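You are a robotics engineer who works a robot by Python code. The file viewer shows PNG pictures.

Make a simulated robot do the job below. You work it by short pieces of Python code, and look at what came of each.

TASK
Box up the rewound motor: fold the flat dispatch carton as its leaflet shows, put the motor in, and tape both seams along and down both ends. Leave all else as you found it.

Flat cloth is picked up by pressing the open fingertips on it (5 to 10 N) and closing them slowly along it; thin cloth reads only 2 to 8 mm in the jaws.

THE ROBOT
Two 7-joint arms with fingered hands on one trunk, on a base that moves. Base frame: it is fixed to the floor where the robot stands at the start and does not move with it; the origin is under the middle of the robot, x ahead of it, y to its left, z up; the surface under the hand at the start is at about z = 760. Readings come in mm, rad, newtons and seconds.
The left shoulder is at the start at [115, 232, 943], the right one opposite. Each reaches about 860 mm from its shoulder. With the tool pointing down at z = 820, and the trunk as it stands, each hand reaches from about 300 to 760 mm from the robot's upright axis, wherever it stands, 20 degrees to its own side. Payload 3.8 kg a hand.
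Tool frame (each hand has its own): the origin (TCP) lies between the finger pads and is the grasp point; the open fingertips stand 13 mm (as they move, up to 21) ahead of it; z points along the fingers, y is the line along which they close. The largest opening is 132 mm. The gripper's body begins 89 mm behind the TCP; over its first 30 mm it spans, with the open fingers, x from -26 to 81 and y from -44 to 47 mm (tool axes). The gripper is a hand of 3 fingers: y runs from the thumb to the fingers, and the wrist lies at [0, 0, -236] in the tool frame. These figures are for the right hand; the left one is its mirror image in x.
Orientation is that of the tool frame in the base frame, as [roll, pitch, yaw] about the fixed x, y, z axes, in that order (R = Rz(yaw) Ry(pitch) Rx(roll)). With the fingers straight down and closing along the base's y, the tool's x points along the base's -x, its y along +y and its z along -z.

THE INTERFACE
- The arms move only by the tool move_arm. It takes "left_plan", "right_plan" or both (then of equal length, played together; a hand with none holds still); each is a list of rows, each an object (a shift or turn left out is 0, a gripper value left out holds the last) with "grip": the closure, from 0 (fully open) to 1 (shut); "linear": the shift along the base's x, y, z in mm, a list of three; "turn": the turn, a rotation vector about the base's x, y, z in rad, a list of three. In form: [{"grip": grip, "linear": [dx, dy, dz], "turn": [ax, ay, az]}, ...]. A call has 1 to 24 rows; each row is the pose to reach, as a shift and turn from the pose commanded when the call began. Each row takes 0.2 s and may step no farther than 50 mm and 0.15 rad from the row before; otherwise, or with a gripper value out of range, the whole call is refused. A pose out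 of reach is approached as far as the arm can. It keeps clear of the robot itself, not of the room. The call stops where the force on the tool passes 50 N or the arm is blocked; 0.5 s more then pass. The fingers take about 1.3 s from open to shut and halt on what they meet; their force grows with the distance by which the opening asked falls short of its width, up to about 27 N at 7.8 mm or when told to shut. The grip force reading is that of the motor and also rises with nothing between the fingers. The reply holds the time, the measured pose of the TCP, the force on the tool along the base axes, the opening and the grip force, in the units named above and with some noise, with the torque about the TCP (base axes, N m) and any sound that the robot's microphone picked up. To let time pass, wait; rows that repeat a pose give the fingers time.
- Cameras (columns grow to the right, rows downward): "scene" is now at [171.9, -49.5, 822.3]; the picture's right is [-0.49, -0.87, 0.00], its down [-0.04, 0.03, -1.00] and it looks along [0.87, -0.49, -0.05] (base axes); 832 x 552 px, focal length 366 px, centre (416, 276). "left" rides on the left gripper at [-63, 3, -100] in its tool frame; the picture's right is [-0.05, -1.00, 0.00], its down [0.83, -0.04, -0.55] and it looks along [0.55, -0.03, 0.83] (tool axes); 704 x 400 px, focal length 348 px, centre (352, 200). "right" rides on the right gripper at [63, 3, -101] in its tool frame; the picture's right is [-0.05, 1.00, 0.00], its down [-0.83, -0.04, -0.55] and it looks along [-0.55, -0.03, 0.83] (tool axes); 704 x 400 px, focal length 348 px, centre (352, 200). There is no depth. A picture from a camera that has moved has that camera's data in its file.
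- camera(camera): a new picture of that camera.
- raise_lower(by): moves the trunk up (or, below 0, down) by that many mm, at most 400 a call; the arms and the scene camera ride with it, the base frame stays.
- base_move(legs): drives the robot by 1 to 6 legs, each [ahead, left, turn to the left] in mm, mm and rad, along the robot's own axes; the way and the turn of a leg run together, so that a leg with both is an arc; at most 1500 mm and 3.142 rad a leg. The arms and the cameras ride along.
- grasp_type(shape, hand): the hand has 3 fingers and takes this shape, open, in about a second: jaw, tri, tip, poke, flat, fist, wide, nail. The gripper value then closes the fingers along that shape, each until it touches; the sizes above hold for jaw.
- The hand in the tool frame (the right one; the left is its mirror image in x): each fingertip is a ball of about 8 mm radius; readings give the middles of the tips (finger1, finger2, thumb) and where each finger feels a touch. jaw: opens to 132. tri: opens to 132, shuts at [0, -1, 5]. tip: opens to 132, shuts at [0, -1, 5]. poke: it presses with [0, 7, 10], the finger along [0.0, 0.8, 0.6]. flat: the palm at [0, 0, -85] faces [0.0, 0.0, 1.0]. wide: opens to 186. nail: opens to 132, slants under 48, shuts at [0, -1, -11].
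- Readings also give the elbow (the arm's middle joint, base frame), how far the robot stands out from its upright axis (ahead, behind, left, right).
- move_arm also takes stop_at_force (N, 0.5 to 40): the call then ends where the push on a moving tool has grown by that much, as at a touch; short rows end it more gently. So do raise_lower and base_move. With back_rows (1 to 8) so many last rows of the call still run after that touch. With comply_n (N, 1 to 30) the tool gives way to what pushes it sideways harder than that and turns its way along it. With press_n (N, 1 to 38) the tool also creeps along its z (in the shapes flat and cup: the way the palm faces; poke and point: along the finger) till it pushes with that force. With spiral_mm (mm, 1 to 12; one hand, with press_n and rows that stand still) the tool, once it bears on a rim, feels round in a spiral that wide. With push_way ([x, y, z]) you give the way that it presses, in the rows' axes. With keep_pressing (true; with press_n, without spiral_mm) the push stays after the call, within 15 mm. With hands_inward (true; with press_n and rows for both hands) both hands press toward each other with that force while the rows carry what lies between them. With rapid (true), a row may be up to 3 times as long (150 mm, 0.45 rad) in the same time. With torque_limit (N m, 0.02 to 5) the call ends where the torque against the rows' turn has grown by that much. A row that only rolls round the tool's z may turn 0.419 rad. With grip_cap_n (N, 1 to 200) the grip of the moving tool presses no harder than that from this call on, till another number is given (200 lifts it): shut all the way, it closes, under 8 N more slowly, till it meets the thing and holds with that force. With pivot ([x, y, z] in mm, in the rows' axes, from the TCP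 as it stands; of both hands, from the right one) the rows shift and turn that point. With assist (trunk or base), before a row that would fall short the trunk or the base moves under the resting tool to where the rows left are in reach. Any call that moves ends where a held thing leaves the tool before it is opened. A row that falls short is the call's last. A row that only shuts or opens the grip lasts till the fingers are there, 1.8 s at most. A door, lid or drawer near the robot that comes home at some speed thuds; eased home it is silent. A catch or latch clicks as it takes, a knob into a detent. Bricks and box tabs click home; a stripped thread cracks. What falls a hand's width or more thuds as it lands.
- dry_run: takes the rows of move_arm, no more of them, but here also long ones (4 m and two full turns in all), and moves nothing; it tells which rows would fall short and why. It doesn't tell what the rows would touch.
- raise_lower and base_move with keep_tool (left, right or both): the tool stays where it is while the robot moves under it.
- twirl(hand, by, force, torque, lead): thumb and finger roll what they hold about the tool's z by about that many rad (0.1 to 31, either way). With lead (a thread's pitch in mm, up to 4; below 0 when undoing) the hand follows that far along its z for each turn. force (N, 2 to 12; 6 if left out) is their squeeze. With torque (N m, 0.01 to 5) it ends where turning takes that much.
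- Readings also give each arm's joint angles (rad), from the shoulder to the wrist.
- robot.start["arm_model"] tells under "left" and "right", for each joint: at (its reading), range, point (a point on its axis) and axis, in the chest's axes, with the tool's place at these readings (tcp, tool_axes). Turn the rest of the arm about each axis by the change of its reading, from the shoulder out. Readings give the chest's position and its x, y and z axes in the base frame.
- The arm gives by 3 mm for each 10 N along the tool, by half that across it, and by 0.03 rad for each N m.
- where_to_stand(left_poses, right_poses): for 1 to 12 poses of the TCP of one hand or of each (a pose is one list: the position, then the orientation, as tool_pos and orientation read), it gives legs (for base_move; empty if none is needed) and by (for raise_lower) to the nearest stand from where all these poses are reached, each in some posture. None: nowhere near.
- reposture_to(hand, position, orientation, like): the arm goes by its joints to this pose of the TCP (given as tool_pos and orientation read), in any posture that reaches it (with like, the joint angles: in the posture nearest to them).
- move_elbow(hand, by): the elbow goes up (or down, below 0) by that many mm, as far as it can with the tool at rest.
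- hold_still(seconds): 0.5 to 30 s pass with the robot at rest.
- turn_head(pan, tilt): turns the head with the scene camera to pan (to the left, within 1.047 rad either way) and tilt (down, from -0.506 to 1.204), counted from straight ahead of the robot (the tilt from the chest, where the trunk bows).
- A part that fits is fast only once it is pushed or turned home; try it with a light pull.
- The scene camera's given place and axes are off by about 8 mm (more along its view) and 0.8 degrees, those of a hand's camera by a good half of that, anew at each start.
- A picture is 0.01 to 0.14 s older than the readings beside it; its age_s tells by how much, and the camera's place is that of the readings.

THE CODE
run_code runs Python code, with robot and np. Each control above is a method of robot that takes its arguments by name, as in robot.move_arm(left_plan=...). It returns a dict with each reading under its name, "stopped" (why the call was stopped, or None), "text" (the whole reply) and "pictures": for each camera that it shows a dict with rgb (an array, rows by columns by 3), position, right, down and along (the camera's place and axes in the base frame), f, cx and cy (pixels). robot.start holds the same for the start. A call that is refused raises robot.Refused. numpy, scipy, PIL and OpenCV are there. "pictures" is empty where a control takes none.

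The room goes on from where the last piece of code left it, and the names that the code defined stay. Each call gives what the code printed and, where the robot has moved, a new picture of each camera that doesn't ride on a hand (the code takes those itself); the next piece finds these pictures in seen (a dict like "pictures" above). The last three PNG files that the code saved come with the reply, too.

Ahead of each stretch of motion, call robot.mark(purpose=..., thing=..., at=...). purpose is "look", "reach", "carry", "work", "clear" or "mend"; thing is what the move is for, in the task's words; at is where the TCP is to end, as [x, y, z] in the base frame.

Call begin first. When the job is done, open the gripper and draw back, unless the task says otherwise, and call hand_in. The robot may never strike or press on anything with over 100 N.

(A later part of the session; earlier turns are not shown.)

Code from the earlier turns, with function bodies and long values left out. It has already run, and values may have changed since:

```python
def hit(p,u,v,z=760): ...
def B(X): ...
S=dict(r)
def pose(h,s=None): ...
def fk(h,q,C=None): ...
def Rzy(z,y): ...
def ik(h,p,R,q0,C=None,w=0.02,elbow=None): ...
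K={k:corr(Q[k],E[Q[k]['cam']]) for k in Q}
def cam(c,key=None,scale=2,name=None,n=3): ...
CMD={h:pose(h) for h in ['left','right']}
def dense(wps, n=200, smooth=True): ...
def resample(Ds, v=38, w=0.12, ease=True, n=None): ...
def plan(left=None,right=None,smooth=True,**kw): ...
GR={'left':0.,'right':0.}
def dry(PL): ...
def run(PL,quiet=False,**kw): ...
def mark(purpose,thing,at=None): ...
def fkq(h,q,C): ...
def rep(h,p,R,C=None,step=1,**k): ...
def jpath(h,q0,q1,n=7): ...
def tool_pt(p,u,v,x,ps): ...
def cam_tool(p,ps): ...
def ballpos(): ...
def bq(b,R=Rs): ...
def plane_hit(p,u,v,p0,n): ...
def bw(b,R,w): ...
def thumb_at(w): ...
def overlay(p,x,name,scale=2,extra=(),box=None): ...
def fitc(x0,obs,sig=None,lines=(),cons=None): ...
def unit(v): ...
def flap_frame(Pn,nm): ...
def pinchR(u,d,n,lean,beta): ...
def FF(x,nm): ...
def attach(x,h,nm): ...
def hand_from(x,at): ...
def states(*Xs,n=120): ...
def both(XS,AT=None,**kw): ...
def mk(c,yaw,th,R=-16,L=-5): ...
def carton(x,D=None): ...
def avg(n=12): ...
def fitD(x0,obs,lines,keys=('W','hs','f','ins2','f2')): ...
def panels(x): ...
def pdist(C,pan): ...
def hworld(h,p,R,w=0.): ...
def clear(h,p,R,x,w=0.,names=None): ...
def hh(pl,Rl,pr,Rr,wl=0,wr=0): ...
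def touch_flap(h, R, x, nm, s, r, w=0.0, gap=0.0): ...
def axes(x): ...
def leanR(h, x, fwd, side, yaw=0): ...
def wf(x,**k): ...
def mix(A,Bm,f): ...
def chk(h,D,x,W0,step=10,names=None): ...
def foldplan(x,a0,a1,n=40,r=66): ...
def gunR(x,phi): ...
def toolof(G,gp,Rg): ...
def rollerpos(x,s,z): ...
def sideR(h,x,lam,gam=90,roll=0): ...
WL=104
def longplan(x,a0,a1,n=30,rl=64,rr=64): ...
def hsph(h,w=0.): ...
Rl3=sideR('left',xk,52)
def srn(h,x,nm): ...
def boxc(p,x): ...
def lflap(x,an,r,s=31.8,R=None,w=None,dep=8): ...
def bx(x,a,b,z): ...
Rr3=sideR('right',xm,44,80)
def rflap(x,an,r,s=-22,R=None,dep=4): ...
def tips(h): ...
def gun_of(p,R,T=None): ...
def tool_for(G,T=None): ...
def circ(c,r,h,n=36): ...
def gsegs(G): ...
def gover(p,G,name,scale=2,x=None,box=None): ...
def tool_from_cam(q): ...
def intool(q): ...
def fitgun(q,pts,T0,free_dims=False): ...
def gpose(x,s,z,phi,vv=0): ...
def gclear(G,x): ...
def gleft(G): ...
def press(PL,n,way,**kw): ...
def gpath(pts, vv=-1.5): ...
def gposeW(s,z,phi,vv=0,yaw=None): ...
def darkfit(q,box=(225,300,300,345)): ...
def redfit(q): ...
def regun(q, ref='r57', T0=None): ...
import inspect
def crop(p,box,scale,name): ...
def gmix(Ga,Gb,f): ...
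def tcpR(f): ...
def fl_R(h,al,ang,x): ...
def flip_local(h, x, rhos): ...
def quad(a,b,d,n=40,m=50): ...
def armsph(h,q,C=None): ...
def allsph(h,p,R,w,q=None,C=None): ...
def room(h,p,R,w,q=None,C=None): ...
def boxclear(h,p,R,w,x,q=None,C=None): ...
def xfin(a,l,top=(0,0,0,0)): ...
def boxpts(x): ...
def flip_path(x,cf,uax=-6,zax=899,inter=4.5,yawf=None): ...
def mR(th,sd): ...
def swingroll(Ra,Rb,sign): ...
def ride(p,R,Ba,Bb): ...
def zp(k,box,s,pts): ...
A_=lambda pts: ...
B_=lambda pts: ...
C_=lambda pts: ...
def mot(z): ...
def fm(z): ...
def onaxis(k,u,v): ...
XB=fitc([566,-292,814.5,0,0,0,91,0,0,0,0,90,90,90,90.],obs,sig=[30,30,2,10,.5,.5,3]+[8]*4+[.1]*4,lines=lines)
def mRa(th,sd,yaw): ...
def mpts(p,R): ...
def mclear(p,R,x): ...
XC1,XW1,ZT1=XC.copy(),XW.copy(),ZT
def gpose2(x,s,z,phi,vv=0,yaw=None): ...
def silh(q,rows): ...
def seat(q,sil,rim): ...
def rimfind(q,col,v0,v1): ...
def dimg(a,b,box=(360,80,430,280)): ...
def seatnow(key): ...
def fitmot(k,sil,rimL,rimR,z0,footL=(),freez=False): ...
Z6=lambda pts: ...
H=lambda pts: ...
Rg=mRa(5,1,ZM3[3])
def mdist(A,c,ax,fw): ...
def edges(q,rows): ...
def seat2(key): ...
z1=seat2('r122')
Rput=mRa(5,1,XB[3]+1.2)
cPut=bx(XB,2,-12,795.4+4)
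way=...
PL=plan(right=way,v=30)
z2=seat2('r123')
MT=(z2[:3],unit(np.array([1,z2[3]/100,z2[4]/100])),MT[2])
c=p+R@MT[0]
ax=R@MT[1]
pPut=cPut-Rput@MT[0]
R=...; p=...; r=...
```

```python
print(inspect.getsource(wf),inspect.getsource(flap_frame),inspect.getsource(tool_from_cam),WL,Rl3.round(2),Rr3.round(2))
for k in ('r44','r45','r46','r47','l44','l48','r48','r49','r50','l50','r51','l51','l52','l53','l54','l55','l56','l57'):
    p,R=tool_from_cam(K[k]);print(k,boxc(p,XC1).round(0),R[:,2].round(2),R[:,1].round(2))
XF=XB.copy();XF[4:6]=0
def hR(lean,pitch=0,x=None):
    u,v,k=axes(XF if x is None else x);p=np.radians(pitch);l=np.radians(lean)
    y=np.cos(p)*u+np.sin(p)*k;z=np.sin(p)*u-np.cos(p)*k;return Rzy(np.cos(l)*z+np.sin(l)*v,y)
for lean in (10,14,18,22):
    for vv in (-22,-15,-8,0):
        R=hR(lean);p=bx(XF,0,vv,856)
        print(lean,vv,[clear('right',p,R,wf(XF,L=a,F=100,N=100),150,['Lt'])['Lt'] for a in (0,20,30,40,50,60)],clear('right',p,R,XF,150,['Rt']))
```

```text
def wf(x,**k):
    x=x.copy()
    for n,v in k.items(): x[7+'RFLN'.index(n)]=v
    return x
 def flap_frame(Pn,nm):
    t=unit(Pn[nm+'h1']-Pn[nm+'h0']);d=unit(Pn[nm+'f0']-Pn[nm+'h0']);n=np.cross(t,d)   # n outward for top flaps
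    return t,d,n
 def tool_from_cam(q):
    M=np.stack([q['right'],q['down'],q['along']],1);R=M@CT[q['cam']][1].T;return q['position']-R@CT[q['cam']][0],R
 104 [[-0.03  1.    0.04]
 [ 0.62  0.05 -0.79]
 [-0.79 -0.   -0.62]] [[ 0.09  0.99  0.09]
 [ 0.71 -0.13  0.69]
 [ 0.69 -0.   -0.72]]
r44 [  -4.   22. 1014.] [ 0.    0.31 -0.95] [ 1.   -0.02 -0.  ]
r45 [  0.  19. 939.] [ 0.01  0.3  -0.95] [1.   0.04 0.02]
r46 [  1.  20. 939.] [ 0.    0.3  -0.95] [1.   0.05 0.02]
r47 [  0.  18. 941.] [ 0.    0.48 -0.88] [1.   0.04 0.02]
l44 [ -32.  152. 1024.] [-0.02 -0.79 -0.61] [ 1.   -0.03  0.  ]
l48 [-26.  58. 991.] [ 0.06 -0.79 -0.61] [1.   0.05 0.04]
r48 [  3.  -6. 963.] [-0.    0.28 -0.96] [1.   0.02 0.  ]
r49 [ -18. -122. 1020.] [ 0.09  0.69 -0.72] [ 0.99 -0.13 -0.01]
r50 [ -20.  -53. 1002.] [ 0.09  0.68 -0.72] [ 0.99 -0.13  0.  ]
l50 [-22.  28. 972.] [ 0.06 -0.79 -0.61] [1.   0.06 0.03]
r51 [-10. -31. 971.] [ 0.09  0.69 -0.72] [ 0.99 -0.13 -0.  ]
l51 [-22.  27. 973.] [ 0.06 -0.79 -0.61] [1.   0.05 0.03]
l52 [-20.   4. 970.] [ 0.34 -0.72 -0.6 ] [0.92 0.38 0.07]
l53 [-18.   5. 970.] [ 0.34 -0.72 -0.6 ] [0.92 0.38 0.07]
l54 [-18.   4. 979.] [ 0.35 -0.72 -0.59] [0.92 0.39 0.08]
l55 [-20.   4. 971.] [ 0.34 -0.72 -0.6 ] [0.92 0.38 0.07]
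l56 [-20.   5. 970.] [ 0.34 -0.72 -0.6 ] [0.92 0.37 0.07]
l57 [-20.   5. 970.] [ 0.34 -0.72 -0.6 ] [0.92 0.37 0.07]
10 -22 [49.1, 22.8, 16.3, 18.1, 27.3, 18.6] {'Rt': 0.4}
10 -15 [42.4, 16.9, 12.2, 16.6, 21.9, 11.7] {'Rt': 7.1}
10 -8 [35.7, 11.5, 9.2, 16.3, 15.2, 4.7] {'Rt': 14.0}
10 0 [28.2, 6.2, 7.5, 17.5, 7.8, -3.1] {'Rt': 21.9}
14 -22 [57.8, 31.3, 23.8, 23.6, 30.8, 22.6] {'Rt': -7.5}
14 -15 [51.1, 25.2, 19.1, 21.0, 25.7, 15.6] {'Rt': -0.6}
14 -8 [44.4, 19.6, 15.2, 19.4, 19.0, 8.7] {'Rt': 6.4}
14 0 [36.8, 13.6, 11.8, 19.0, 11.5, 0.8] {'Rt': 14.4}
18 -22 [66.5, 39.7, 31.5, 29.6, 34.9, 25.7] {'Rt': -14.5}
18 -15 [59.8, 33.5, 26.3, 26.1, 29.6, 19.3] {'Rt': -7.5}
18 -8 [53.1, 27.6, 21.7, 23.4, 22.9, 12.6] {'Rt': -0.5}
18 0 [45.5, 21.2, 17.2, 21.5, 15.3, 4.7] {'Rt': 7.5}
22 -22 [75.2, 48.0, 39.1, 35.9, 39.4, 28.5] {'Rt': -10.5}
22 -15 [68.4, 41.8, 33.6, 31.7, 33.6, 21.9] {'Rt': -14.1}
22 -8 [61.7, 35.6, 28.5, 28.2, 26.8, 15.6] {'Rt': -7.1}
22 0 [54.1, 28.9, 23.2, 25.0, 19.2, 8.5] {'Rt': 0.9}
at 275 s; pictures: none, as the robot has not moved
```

```python
def tiploc(w,who):
    C,r=hsph('right',w);tip=C[:,2]>-12
    m=tip&(np.abs(r-8.3)<0.01)&((C[:,1]<0) if who=='t' else (C[:,1]>0));return C[m].mean(0)
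WS=146;gS=1-WS/186;LE=12;VV=-9
def rt(who,u,z,pitch,w=WS,vv=VV,lean=LE):
    R=hR(lean,pitch);return (bx(XF,u,vv,z)-R@tiploc(w,who),R,1-w/186)
print(tiploc(WS,'t'),tiploc(WS,'f'))
p1,R1=CMD['right'];g72=1-72/186
wA=[(p1+[0,0,50],R1,g72),(bx(XF,-12,-9,905),hR(6,-2),0.42),rt('t',-125,985,-10,vv=-6),rt('t',-150,968,-12),rt('t',-149,935,-12)]
wN=[rt('t',-139,931,-12),rt('t',-105,926,-10),rt('t',-79,905,-6),rt('t',-65,878,-2),rt('t',-66,853,0)]
wB=[rt('t',-70,900,-3),rt('t',-72,965,-6),rt('f',122,982,-8),rt('f',150,968,-10),rt('f',149,935,-10)]
wF=[rt('f',139,930,-10),rt('f',105,923,-10),rt('f',85,903,-8),rt('f',81,882,-4),rt('f',81,863,0)]
GR['right']=g72
def chkp(h,D_,xs,q=None,W0=186,step=1):
    q=np.array(S[h+'_joint angles']) if q is None else q
    for p,R,g in D_[::step]:
        q,e=ik(h,p,R,q);w=W0*(1-g);c=clear(h,p,R,xs,w);A,r=hworld(h,p,R,w)
        print(boxc(p,XF).round(),round(w),q.round(2),round(e),fk(h,q)[2][3].round(),{k:v for k,v in c.items() if v<20},'mot',round((mdist(A,cPut,np.array([0,1,0.]),np.array([1.,0,0]))[0]-r).min()),room(h,p,R,w,q)['stand' if h=='left' else 'wall'])
    return q
PA=plan(right=wA,v=30,w=0.1);q=chkp('right',PA['right'],XF);print()
PN=resample({'right':dense([wA[-1]]+wN)},v=16);q=chkp('right',PN['right'],XF,q,step=2);print()
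PB=resample({'right':dense([wN[-1]]+wB)},v=30);q=chkp('right',PB['right'],wf(XF,N=52),q);print()
PF=resample({'right':dense([wB[-1]]+wF)},v=16);q=chkp('right',PF['right'],wf(XF,N=52),q)
r=dry({'right':PA['right']+PN['right']+PB['right']+PF['right']})
```

```text
[  0.    -81.      1.599] [ 0.    81.     1.599]
[  3. -11. 797.] 72 [ 0.62  1.35 -0.93  2.28  1.03 -1.32  1.58] 0 [ 524. -596. 1112.] {'Lt': 19.0} mot 7 169
[  3. -11. 821.] 72 [ 0.65  1.39 -0.9   2.32  1.1  -1.35  1.59] 0 [ 526. -599. 1128.] {'Lt': 19.6} mot 8 166
[  1. -11. 850.] 81 [ 0.68  1.45 -0.84  2.35  1.22 -1.35  1.57] 0 [ 525. -604. 1149.] {} mot 27 161
[ -4. -10. 878.] 94 [ 0.69  1.52 -0.78  2.36  1.37 -1.32  1.53] 0 [ 521. -611. 1172.] {} mot 49 154
[-12.  -9. 905.] 108 [ 0.71  1.59 -0.73  2.38  1.51 -1.3   1.5 ] 0 [ 515. -618. 1194.] {} mot 69 147
[-20.  -8. 933.] 120 [ 0.72  1.65 -0.68  2.38  1.66 -1.28  1.46] 0 [ 506. -624. 1216.] {} mot 90 141
[-31.  -7. 960.] 133 [ 0.74  1.72 -0.63  2.39  1.81 -1.25  1.41] 0 [ 496. -629. 1237.] {'Nt': 18.8} mot 111 136
[-53.  -7. 970.] 146 [ 0.72  1.79 -0.61  2.42  1.92 -1.19  1.38] 0 [ 484. -634. 1255.] {} mot 115 131
[-70.  -9. 950.] 146 [ 0.67  1.79 -0.64  2.47  1.86 -1.14  1.4 ] 0 [ 484. -636. 1250.] {'Nt': 11.2} mot 90 129
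[-70.  -9. 930.] 146 [ 0.64  1.75 -0.68  2.46  1.79 -1.12  1.42] 0 [ 489. -635. 1236.] {'Nt': 0.5} mot 70 130
[-69.  -9. 920.] 146 [ 0.63  1.73 -0.69  2.45  1.75 -1.11  1.42] 0 [ 492. -635. 1228.] {'Nt': -5.7} mot 61 130

[-63.  -9. 916.] 146 [ 0.63  1.71 -0.7   2.43  1.75 -1.12  1.4 ] 0 [ 493. -634. 1224.] {'Nt': -8.1} mot 58 131
[-35.  -9. 914.] 146 [ 0.64  1.69 -0.7   2.35  1.74 -1.15  1.35] 0 [ 498. -631. 1218.] {'Nt': 5.0} mot 67 134
[ -7.  -9. 906.] 146 [ 0.65  1.65 -0.71  2.29  1.68 -1.15  1.32] 0 [ 502. -628. 1209.] {} mot 78 137
[ 14.  -9. 885.] 146 [ 0.63  1.61 -0.74  2.26  1.55 -1.12  1.33] 0 [ 505. -627. 1195.] {} mot 75 138
[ 16.  -9. 860.] 146 [ 0.59  1.58 -0.77  2.27  1.41 -1.08  1.38] 0 [ 506. -626. 1181.] {'Rt': 9.6} mot 53 139

[ 13.  -9. 869.] 146 [ 0.6   1.6  -0.76  2.28  1.45 -1.09  1.37] 0 [ 505. -627. 1188.] {'Rt': 13.7, 'Nt': -2.8} mot 62 138
[ 11.  -9. 895.] 146 [ 0.63  1.64 -0.72  2.29  1.57 -1.12  1.34] 0 [ 503. -628. 1203.] {'Nt': -8.4} mot 84 137
[ 10.  -9. 925.] 146 [ 0.67  1.68 -0.68  2.29  1.69 -1.17  1.32] 0 [ 500. -629. 1219.] {'Nt': 7.6} mot 108 136
[  9.  -9. 954.] 146 [ 0.72  1.72 -0.64  2.27  1.8  -1.22  1.29] 0 [ 497. -629. 1233.] {} mot 130 136
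[ 20.  -9. 981.] 146 [ 0.77  1.72 -0.61  2.21  1.89 -1.3   1.25] 0 [ 499. -627. 1238.] {} mot 157 138
[ 46.  -9. 995.] 146 [ 0.82  1.67 -0.61  2.09  1.92 -1.4   1.19] 0 [ 510. -619. 1228.] {'Ft': 15.9} mot 171 146
[ 70.  -9. 982.] 146 [ 0.84  1.59 -0.64  1.97  1.9  -1.45  1.13] 0 [ 523. -608. 1209.] {'Ft': 12.3} mot 158 157
[ 70.  -9. 961.] 146 [ 0.81  1.57 -0.66  1.97  1.86 -1.41  1.12] 0 [ 523. -609. 1202.] {'Ft': 6.5} mot 137 156
[ 70.  -9. 951.] 146 [ 0.8   1.56 -0.67  1.98  1.84 -1.39  1.12] 0 [ 523. -609. 1197.] {'Ft': 3.3} mot 127 156

[ 63.  -9. 947.] 146 [ 0.78  1.57 -0.67  2.    1.84 -1.37  1.13] 0 [ 521. -611. 1199.] {'Ft': -4.2} mot 124 154
[ 50.  -9. 944.] 146 [ 0.76  1.59 -0.67  2.05  1.84 -1.34  1.16] 0 [ 517. -615. 1202.] {'Ft': -10.0} mot 123 150
[ 35.  -9. 941.] 146 [ 0.74  1.62 -0.67  2.11  1.83 -1.31  1.19] 0 [ 512. -619. 1207.] {'Ft': 4.0} mot 124 146
[ 21.  -9. 936.] 146 [ 0.71  1.64 -0.67  2.17  1.82 -1.27  1.23] 0 [ 508. -623. 1211.] {'Ft': 18.1} mot 117 142
[ 10.  -9. 925.] 146 [ 0.69  1.65 -0.68  2.22  1.77 -1.22  1.26] 0 [ 505. -626. 1211.] {'Nt': 12.4} mot 103 139
[  4.  -9. 911.] 146 [ 0.66  1.65 -0.7   2.26  1.7  -1.18  1.3 ] 0 [ 503. -627. 1208.] {'Nt': 3.7} mot 90 138
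[  1.  -9. 896.] 146 [ 0.63  1.64 -0.72  2.29  1.61 -1.13  1.34] 0 [ 503. -629. 1203.] {'Nt': -8.7} mot 79 136
[  0.  -9. 881.] 146 [ 0.6   1.62 -0.74  2.32  1.5  -1.1   1.38] 0 [ 502. -629. 1196.] {'Nt': -11.8} mot 71 136
[  0.  -9. 870.] 146 [ 0.58  1.61 -0.75  2.33  1.43 -1.08  1.42] 0 [ 502. -630. 1190.] {'Rt': 14.0, 'Nt': -11.3} mot 65 135
[  0.  -9. 865.] 146 [ 0.57  1.6  -0.76  2.34  1.39 -1.08  1.43] 0 [ 502. -630. 1187.] {'Rt': 11.3, 'Nt': -10.5} mot 63 135
DRY 40 rows: every row is in reach
right fingertips at the last pose, as now bent (base frame): [[454.0, -482.0, 861.0], [444.0, -503.0, 856.0], [395.0, -473.0, 861.0]]
at 275 s; pictures: scene
```

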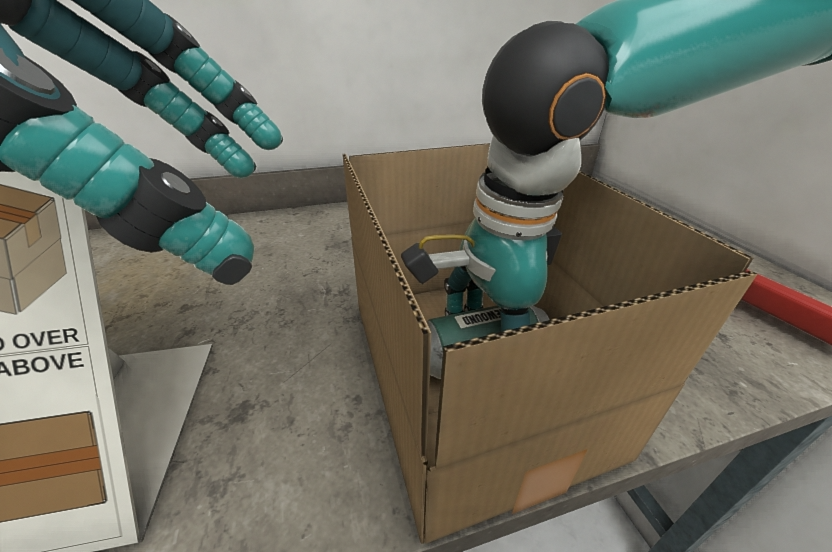

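```python
mark('clear','motor',wA[1][0])
run({'right':[(p1,R1,g72)]},quiet=True);print(S['right_gripper_width'],S['stopped'],B(S['right_force']).round(1))
PA=plan(right=wA,v=26,w=0.1);print(len(PA['right']))
r=run(PA)
qs=cam('scene','s125',2,False);qr=cam('right','r125',2,'r.png')
```

```text
72.8 None [-0.3  0.7 -0.3]
12
t 280.0 stopped: None
left p [ 504.6 -134.  1000.8] z [ 0.   -0.62 -0.78] y [1. 0. 0.] F [-0.8  0.1 -0.1] T [0.02 0.03 0.02] w 98.4 gf 0.1
   q [ 1.32  0.44 -0.9   1.74  1.68 -1.37  0.93] elbow [ 308.  216. 1094.]
right p [ 496.2 -302.   918.3] z [-0.2   0.21 -0.96] y [ 0.98  0.   -0.21] F [0.4 0.  1.2] T [0.01 0.01 0.  ] w 143.2 gf 0.1
   q [ 0.6   1.72 -0.66  2.46  1.75 -1.12  1.42] elbow [ 491. -635. 1225.]
  >> right_touch: [-, -, [-1.5, -67.8, -17.7]]
  >> right joints allow a turn about the tool's z of: [1.571, -4.363]
  >> stops so far: 1
at 280 s; pictures: scene, r.png
```

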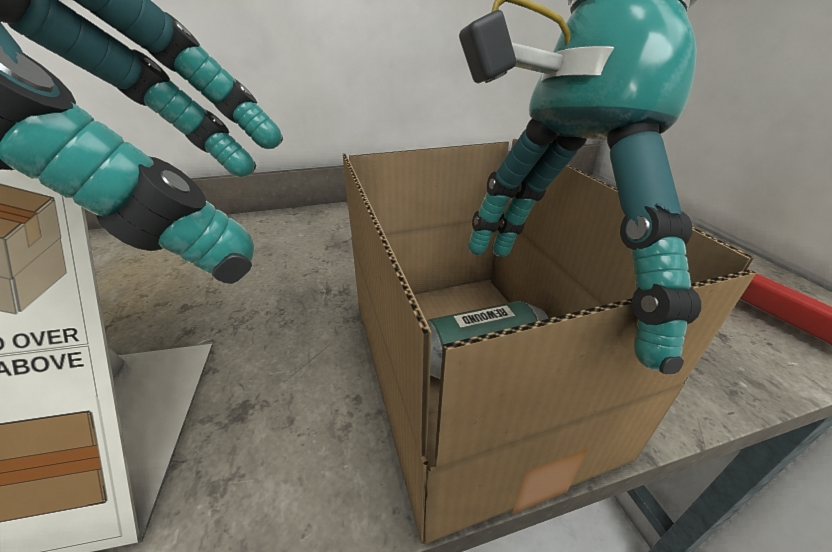

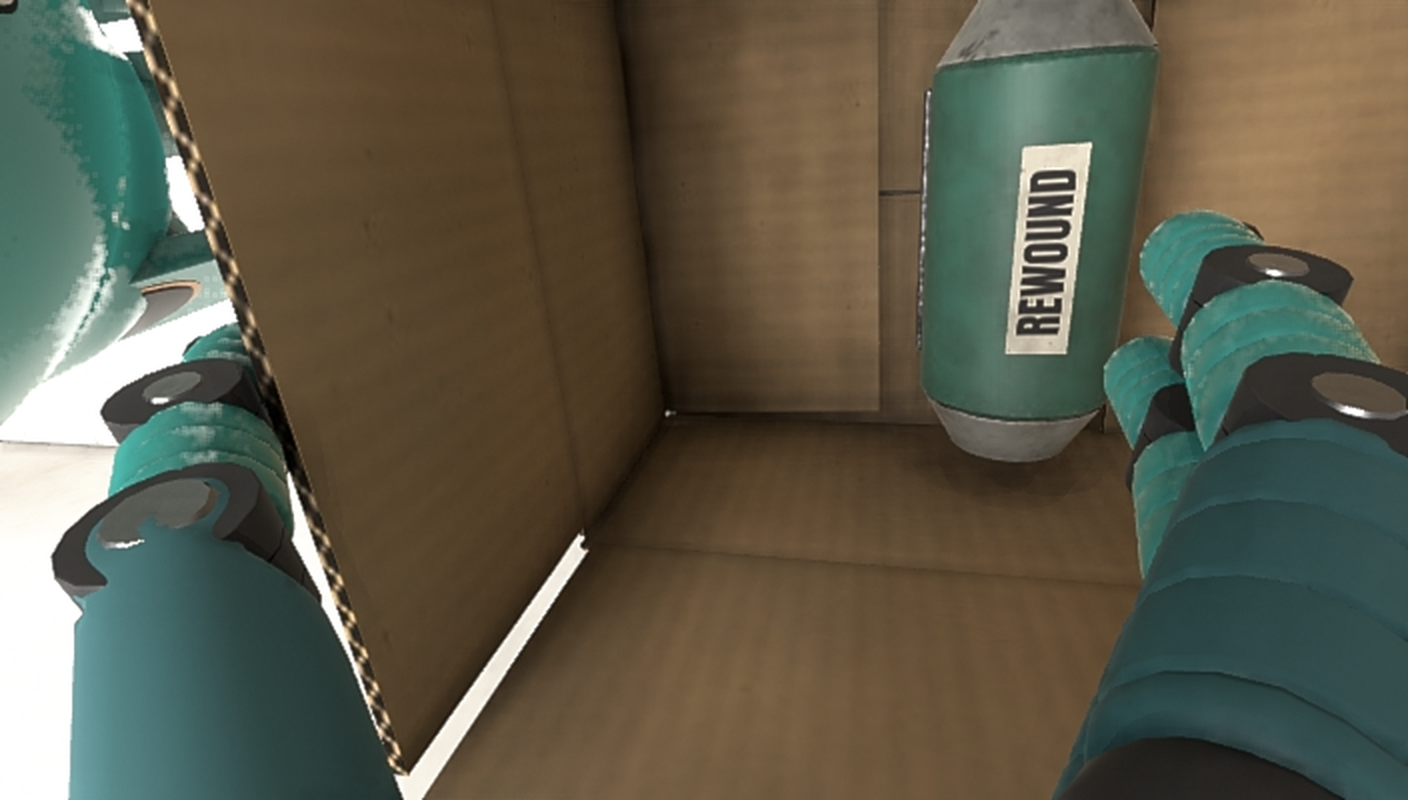

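```python
mark('work','near short flap',wN[-1][0])
PN=plan(right=wN,v=15);print(len(PN['right']))
r=run(PN)
qr=cam('right','r126',2,'r.png')
```

```text
10
t 282.5 stopped: None
left p [ 504.6 -134.  1001.5] z [ 0.   -0.62 -0.78] y [1. 0. 0.] F [-0.1  0.7 -0.5] T [-0.02 -0.02  0.  ] w 98.4 gf 0.1
   q [ 1.33  0.45 -0.89  1.74  1.68 -1.37  0.94] elbow [ 308.  217. 1095.]
right p [ 579.  -300.4  857.2] z [-0.01  0.21 -0.98] y [ 1.    0.   -0.01] F [-0.3 -0.   4.1] T [-0.02  0.33  0.02] w 143.9 gf 0.0
   q [ 0.57  1.58 -0.76  2.28  1.41 -1.07  1.38] elbow [ 505. -626. 1177.]
  >> right_touch: [-, -, [-4.9, -88.1, 8.0]]
  >> right joints allow a turn about the tool's z of: [1.571, -4.363]
  >> stops so far: 1
at 282 s; pictures: scene, r.png
```

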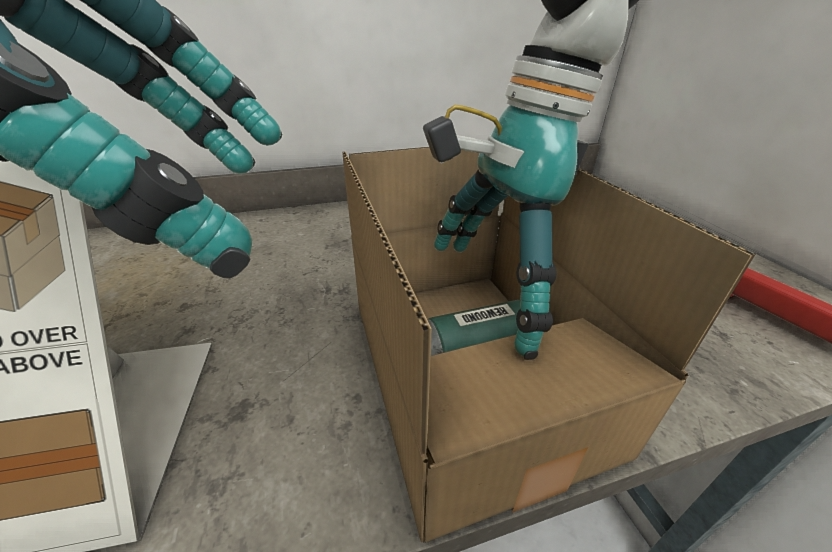

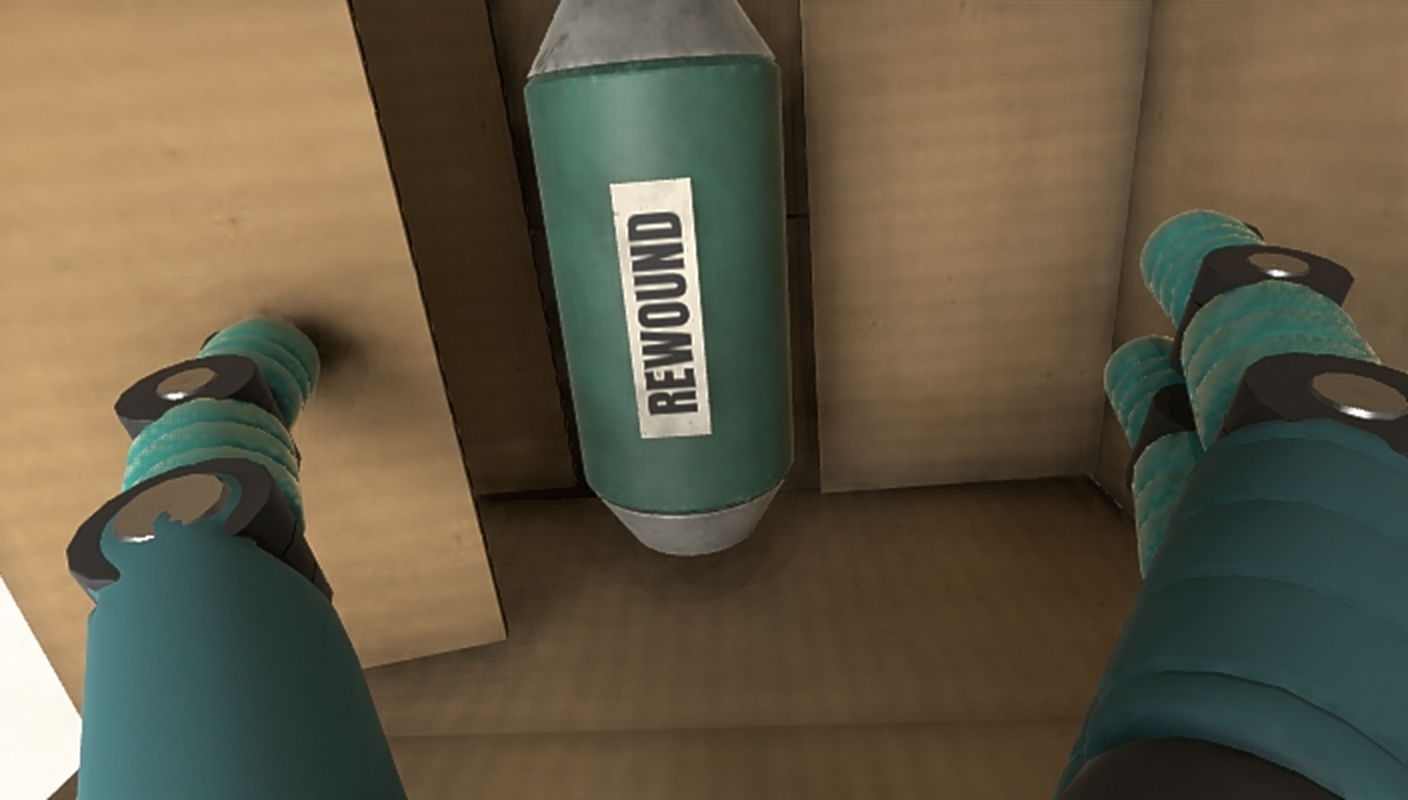

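```python
RL3=sideR('left',XF,52,90);gL3=1-104/132
def lfl(an,r,s=31.8,dep=8,R=None,x=None):
    R=RL3 if R is None else R;xx=wf(XF if x is None else x,L=an);t,d,n=flap_frame(carton(xx),'Lt')
    return touch_flap('left',R,xx,'Lt',s,r,104)-dep*n
pLr=lfl(-1.5,58,dep=-12);print(pLr,boxc(pLr,XF))
Dl=dense([CMD['left']+(GR['left'],),(pLr+[-6,22,30],RL3,gL3),(pLr,RL3,gL3)])
Dr=dense([CMD['right']+(gS,)]+wB)
a=resample({'right':Dr},v=26)['right'];b=resample({'left':Dl},n=len(a))['left'];print(len(a))
chkp('left',b,XF,W0=132,step=2);print([hh(l_[0],l_[1],r_[0],r_[1],104,WS) for l_,r_ in zip(b,a)])
mark('reach','far short flap',wB[-1][0])
r=run({'left':b,'right':a})
qs=cam('scene','s127',2,False);qr=cam('right','r127',2,'r.png')
```

```text
[ 528.89  -166.346  922.542] [-35.5 127.3 922.5]
11
[-59. 159. 999.] 100 [ 1.32  0.44 -0.89  1.73  1.68 -1.36  0.92] 0 [ 306.  218. 1090.] {} mot 192 78
[-52. 157. 985.] 102 [ 1.26  0.43 -0.88  1.7   1.69 -1.32  0.85] 0 [ 298.  217. 1071.] {} mot 179 69
[-46. 154. 969.] 103 [ 1.19  0.41 -0.88  1.65  1.71 -1.28  0.76] 0 [ 290.  214. 1051.] {} mot 164 61
[-41. 149. 951.] 104 [ 1.13  0.39 -0.87  1.6   1.72 -1.25  0.68] 0 [ 282.  207. 1031.] {} mot 148 52
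[-37. 136. 932.] 104 [ 1.12  0.35 -0.9   1.56  1.7  -1.22  0.65] 0 [ 285.  196. 1023.] {} mot 126 46
[-36. 127. 922.] 104 [ 1.11  0.33 -0.91  1.54  1.68 -1.2   0.64] 0 [ 287.  189. 1019.] {'Lt': 12.0} mot 114 44
[88.3, 87.4, 93.3, 105.0, 122.1, 140.8, 149.2, 140.4, 129.1, 121.0, 117.1]
t 285.1 stopped: None
left p [ 529.3 -164.6  921.5] z [-0.   -0.79 -0.62] y [ 1.  0. -0.] F [ 0.4 -0.5 -0.3] T [-0.04  0.02 -0.01] w 104.3 gf 0.0
   q [ 1.11  0.32 -0.91  1.54  1.68 -1.21  0.64] elbow [ 282.  184. 1018.]
right p [ 634.  -301.8  950.4] z [-0.17  0.21 -0.96] y [ 0.98  0.   -0.18] F [-0.7  0.4  0.6] T [-0.02  0.02  0.  ] w 143.9 gf 0.1
   q [ 0.78  1.56 -0.64  1.98  1.84 -1.4   1.13] elbow [ 523. -606. 1195.]
  >> left joints allow a turn about the tool's z of: [3.491, -2.443]
  >> right joints allow a turn about the tool's z of: [1.92, -4.189]
  >> stops so far: 1
at 285 s; pictures: scene, r.png
```

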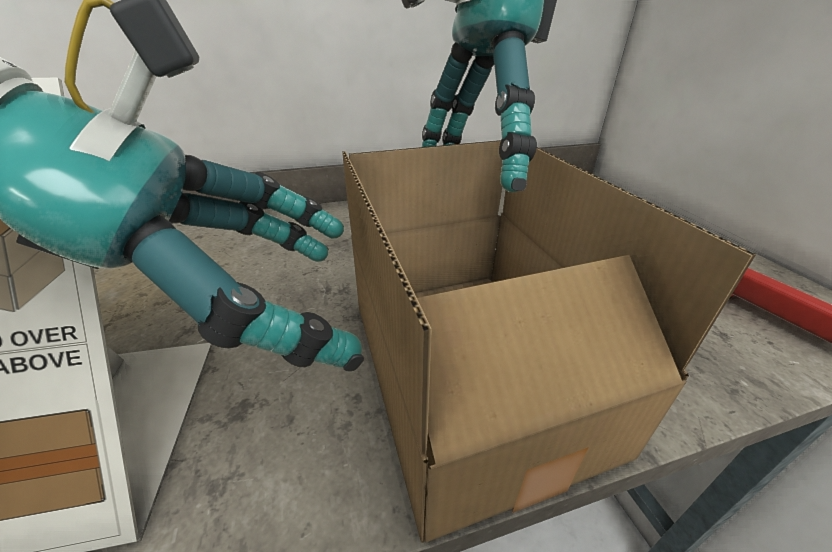

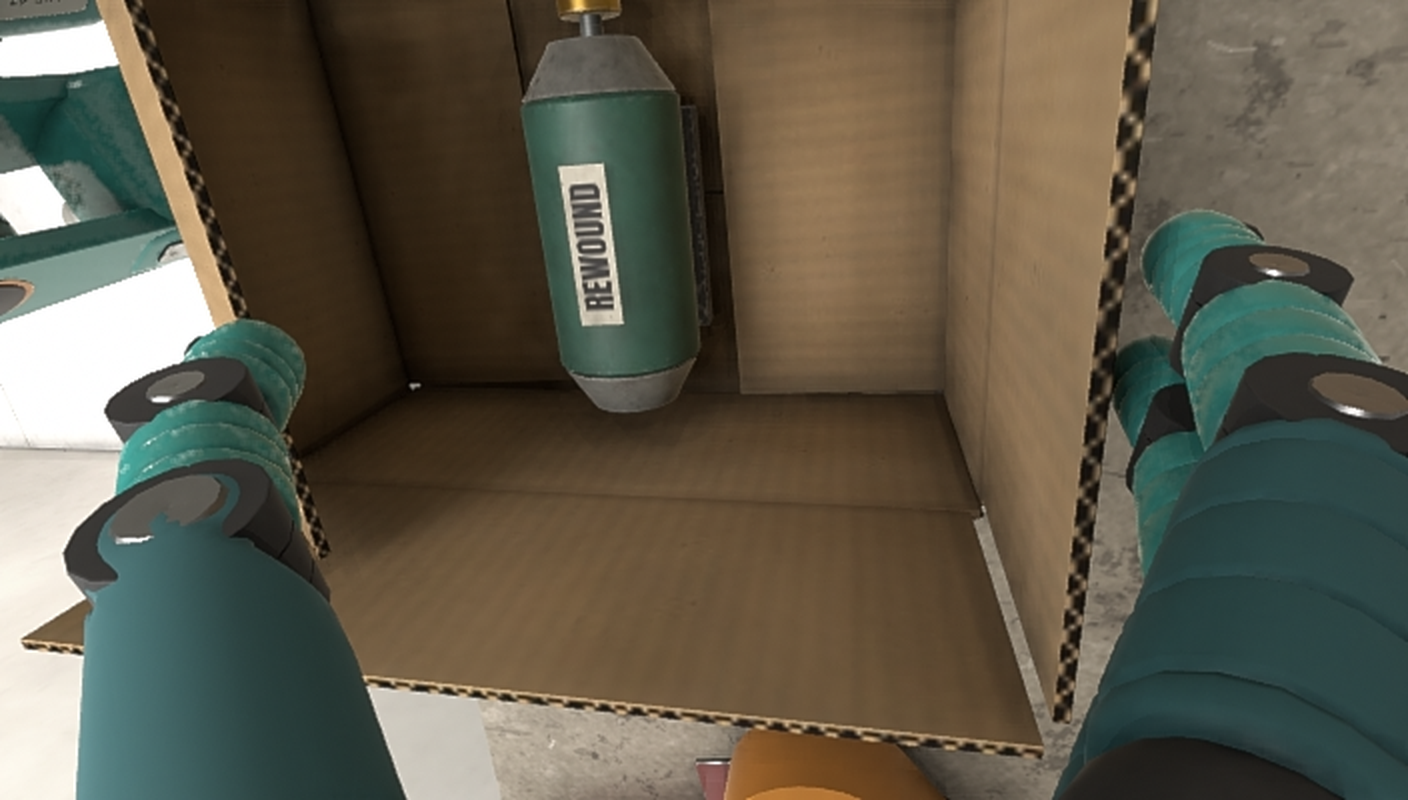

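```python
obs=[('s127',k,u,v) for k,u,v in [('Ntf1',630,256),('Ltf0',344,152),('Ltf1',427,326),('Rtf0',752,255),('Lbw1o',423,541),('Rbw0o',638,459)]]+[('r127',k,u/2,v/2) for k,u,v in [('Ntf1',324,556),('Rtf0',22,644),('Rtf1',1043,751),('Ftf0',1062,720)]]
XF2=fitc(wf(XF,N=55),obs,sig=[6,6,1,2,.2,.2,1.5,4,4,4,20]+[.1]*4,lines=[('r127','Ntf0','Ntf1',68,0),('r127','Ftf0','Ftf1',573,0)])
PF=plan(right=wF,v=15);chkp('right',PF['right'],XF2)
```

```text
fit [ 564.6 -294.3  811.6    0.3    0.4    0.1   91.9   -0.4    0.1   -1.5   50.4   90.    90.    90.    90. ] res [-1.  -1.4  0.7  0.6  0.2  1.9  2.1  0.4 -0.2  0.1 -3.3  1.   0.7  2.  -1.4  0.2  2.  -0.7 -1.5  0.5 -0.1 -1.5]
[ 64.  -9. 947.] 146 [ 0.76  1.58 -0.63  2.01  1.84 -1.38  1.14] 0 [ 521. -611. 1196.] {'Ft': -1.9} mot 124 154
[ 52.  -9. 944.] 146 [ 0.74  1.59 -0.63  2.05  1.84 -1.35  1.16] 0 [ 518. -614. 1199.] {'Ft': -9.6} mot 123 151
[ 39.  -9. 942.] 146 [ 0.72  1.62 -0.63  2.1   1.84 -1.32  1.18] 0 [ 513. -618. 1204.] {'Ft': 0.0} mot 124 147
[ 26.  -9. 939.] 146 [ 0.7   1.64 -0.63  2.15  1.83 -1.29  1.21] 0 [ 509. -622. 1208.] {'Ft': 13.3} mot 122 143
[ 14.  -9. 930.] 146 [ 0.67  1.65 -0.63  2.2   1.8  -1.25  1.24] 0 [ 505. -625. 1210.] {'Nt': 15.4} mot 109 140
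[  6.  -9. 919.] 146 [ 0.65  1.66 -0.65  2.24  1.75 -1.21  1.27] 0 [ 504. -627. 1209.] {'Nt': 8.6} mot 97 138
[  2.  -9. 906.] 146 [ 0.62  1.65 -0.66  2.28  1.68 -1.17  1.31] 0 [ 502. -628. 1205.] {'Nt': -0.9} mot 86 137
[  0.  -9. 893.] 146 [ 0.59  1.64 -0.68  2.3   1.59 -1.13  1.35] 0 [ 502. -629. 1200.] {'Nt': -8.1} mot 77 136
[  0.  -9. 879.] 146 [ 0.57  1.63 -0.7   2.33  1.5  -1.1   1.39] 0 [ 502. -630. 1193.] {'Nt': -9.6} mot 70 135
[  0.  -9. 869.] 146 [ 0.55  1.61 -0.71  2.34  1.43 -1.09  1.42] 0 [ 502. -630. 1188.] {'Rt': 15.1, 'Nt': -9.9} mot 65 135
[  0.  -9. 865.] 146 [ 0.54  1.61 -0.72  2.34  1.39 -1.08  1.43] 0 [ 501. -630. 1185.] {'Rt': 12.5, 'Nt': -11.6} mot 63 135
at 285 s; pictures: none, as the robot has not moved
```

```python
mark('work','short flaps',wF[-1][0])
r=run(PF)
ql=cam('left','l128',2,'l.png')
```

```text
t 287.8 stopped: None
left p [ 527.9 -164.9  919.5] z [-0.   -0.79 -0.62] y [ 1.  0. -0.] F [-0.  -0.4  0. ] T [ 0.02 -0.    0.03] w 104.3 gf 0.0
   q [ 1.11  0.33 -0.91  1.54  1.68 -1.21  0.64] elbow [ 288.  191. 1016.]
right p [ 563.4 -303.8  867.2] z [-0.    0.21 -0.98] y [ 1.  0. -0.] F [-0.7 -1.5  7.9] T [-0.08  0.04 -0.06] w 142.2 gf 0.0
   q [ 0.54  1.61 -0.71  2.35  1.4  -1.08  1.44] elbow [ 502. -634. 1187.]
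  >> right_touch: [-, [-16.4, 84.7, 8.4], [-4.1, -86.9, 6.3]]
  >> right joints allow a turn about the tool's z of: [1.571, -4.363]
  >> stops so far: 1
at 288 s; pictures: scene, l.png
```

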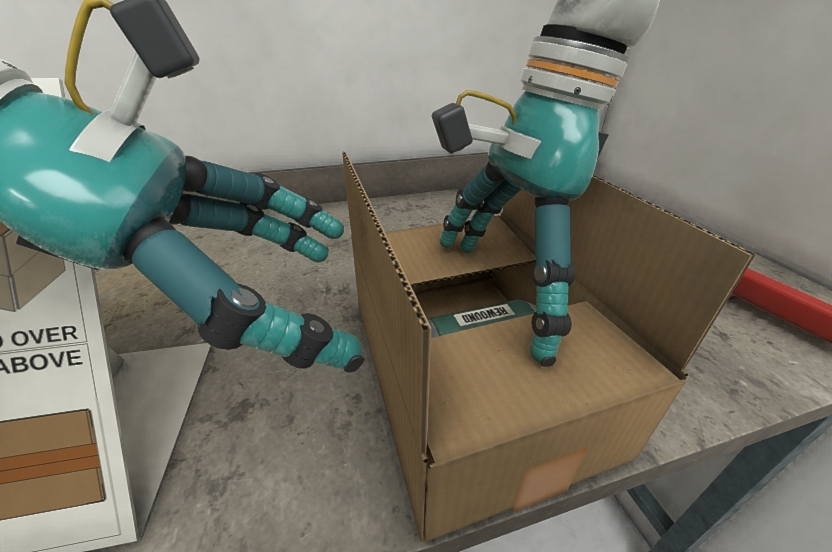

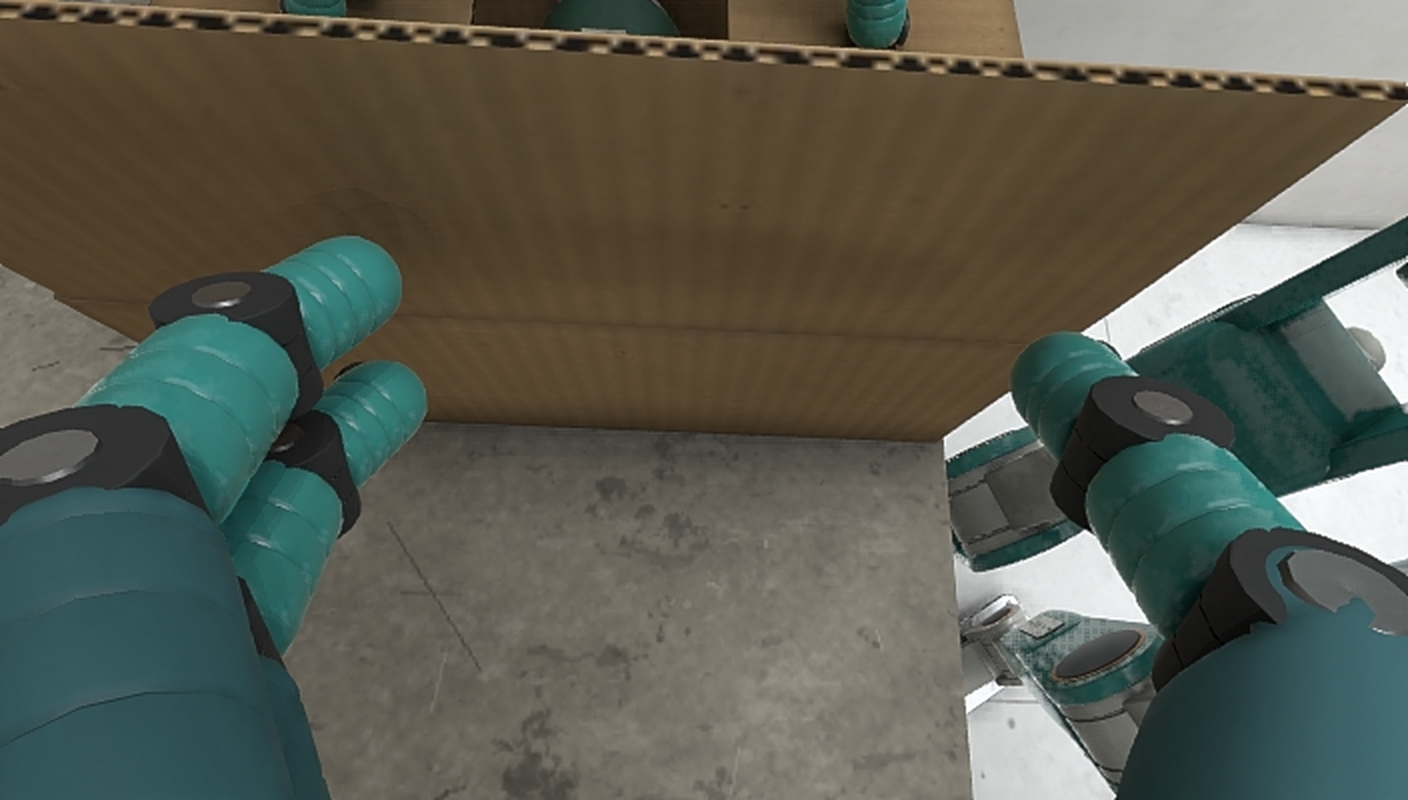

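```python
XF=wf(XF2,F=100,N=100);XF[2]=813;XF[4:6]=0
RL3=sideR('left',XF,52,90)
Ls=[(lfl(an,np.interp(an,[0,30,57],[60,56,50]),dep=np.interp(an,[0,30,57],[0,2,4])),RL3,gL3) for an in np.linspace(0,57,9)]
PL=resample({'left':dense([CMD['left']+(gL3,)]+Ls)},v=12);print(len(PL['left']))
pr_,Rr_=pose('right');print([hh(p,R,pr_,Rr_,104,WS) for p,R,g in PL['left']],[clear('right',pr_,Rr_,wf(XF,L=a),WS,['Lt'])['Lt'] for a in (20,30,40,50,57)])
mark('work','left long flap',Ls[-1][0])
r=run(PL,stop_at_force=16) if 0 else run(PL)
ql=cam('left','l129',2,'l.png');qs=cam('scene','s129',2,'s.png')
```

```text
8
[72.8, 64.0, 54.3, 46.8, 42.8, 41.8, 42.0, 42.1] [25.2, 23.7, 29.3, 17.2, 10.1]
t 289.9 stopped: None
left p [ 530.7 -231.7  908.3] z [ 0.01 -0.79 -0.62] y [1.   0.01 0.  ] F [-1.4  8.8  7.3] T [ 0.13 -0.23  0.32] w 103.1 gf 0.0
   q [ 1.13  0.19 -0.98  1.49  1.57 -1.13  0.72] elbow [ 305.  145. 1009.]
right p [ 563.5 -302.2  866.8] z [-0.    0.21 -0.98] y [ 1.  0. -0.] F [ 0.2 -1.9  6.9] T [-0.05 -0.04  0.01] w 145.6 gf 0.0
   q [ 0.54  1.61 -0.71  2.35  1.4  -1.08  1.43] elbow [ 501. -631. 1185.]
  >> left_touch: [-, [15.7, 64.2, 13.3], [5.6, -67.7, 12.9]]
  >> right_touch: [-, [-14.9, 88.2, 6.2], [-3.1, -85.2, 6.6]]
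  >> left joints allow a turn about the tool's z of: [3.665, -2.269]
  >> stops so far: 1
at 290 s; pictures: scene, l.png, s.png
```

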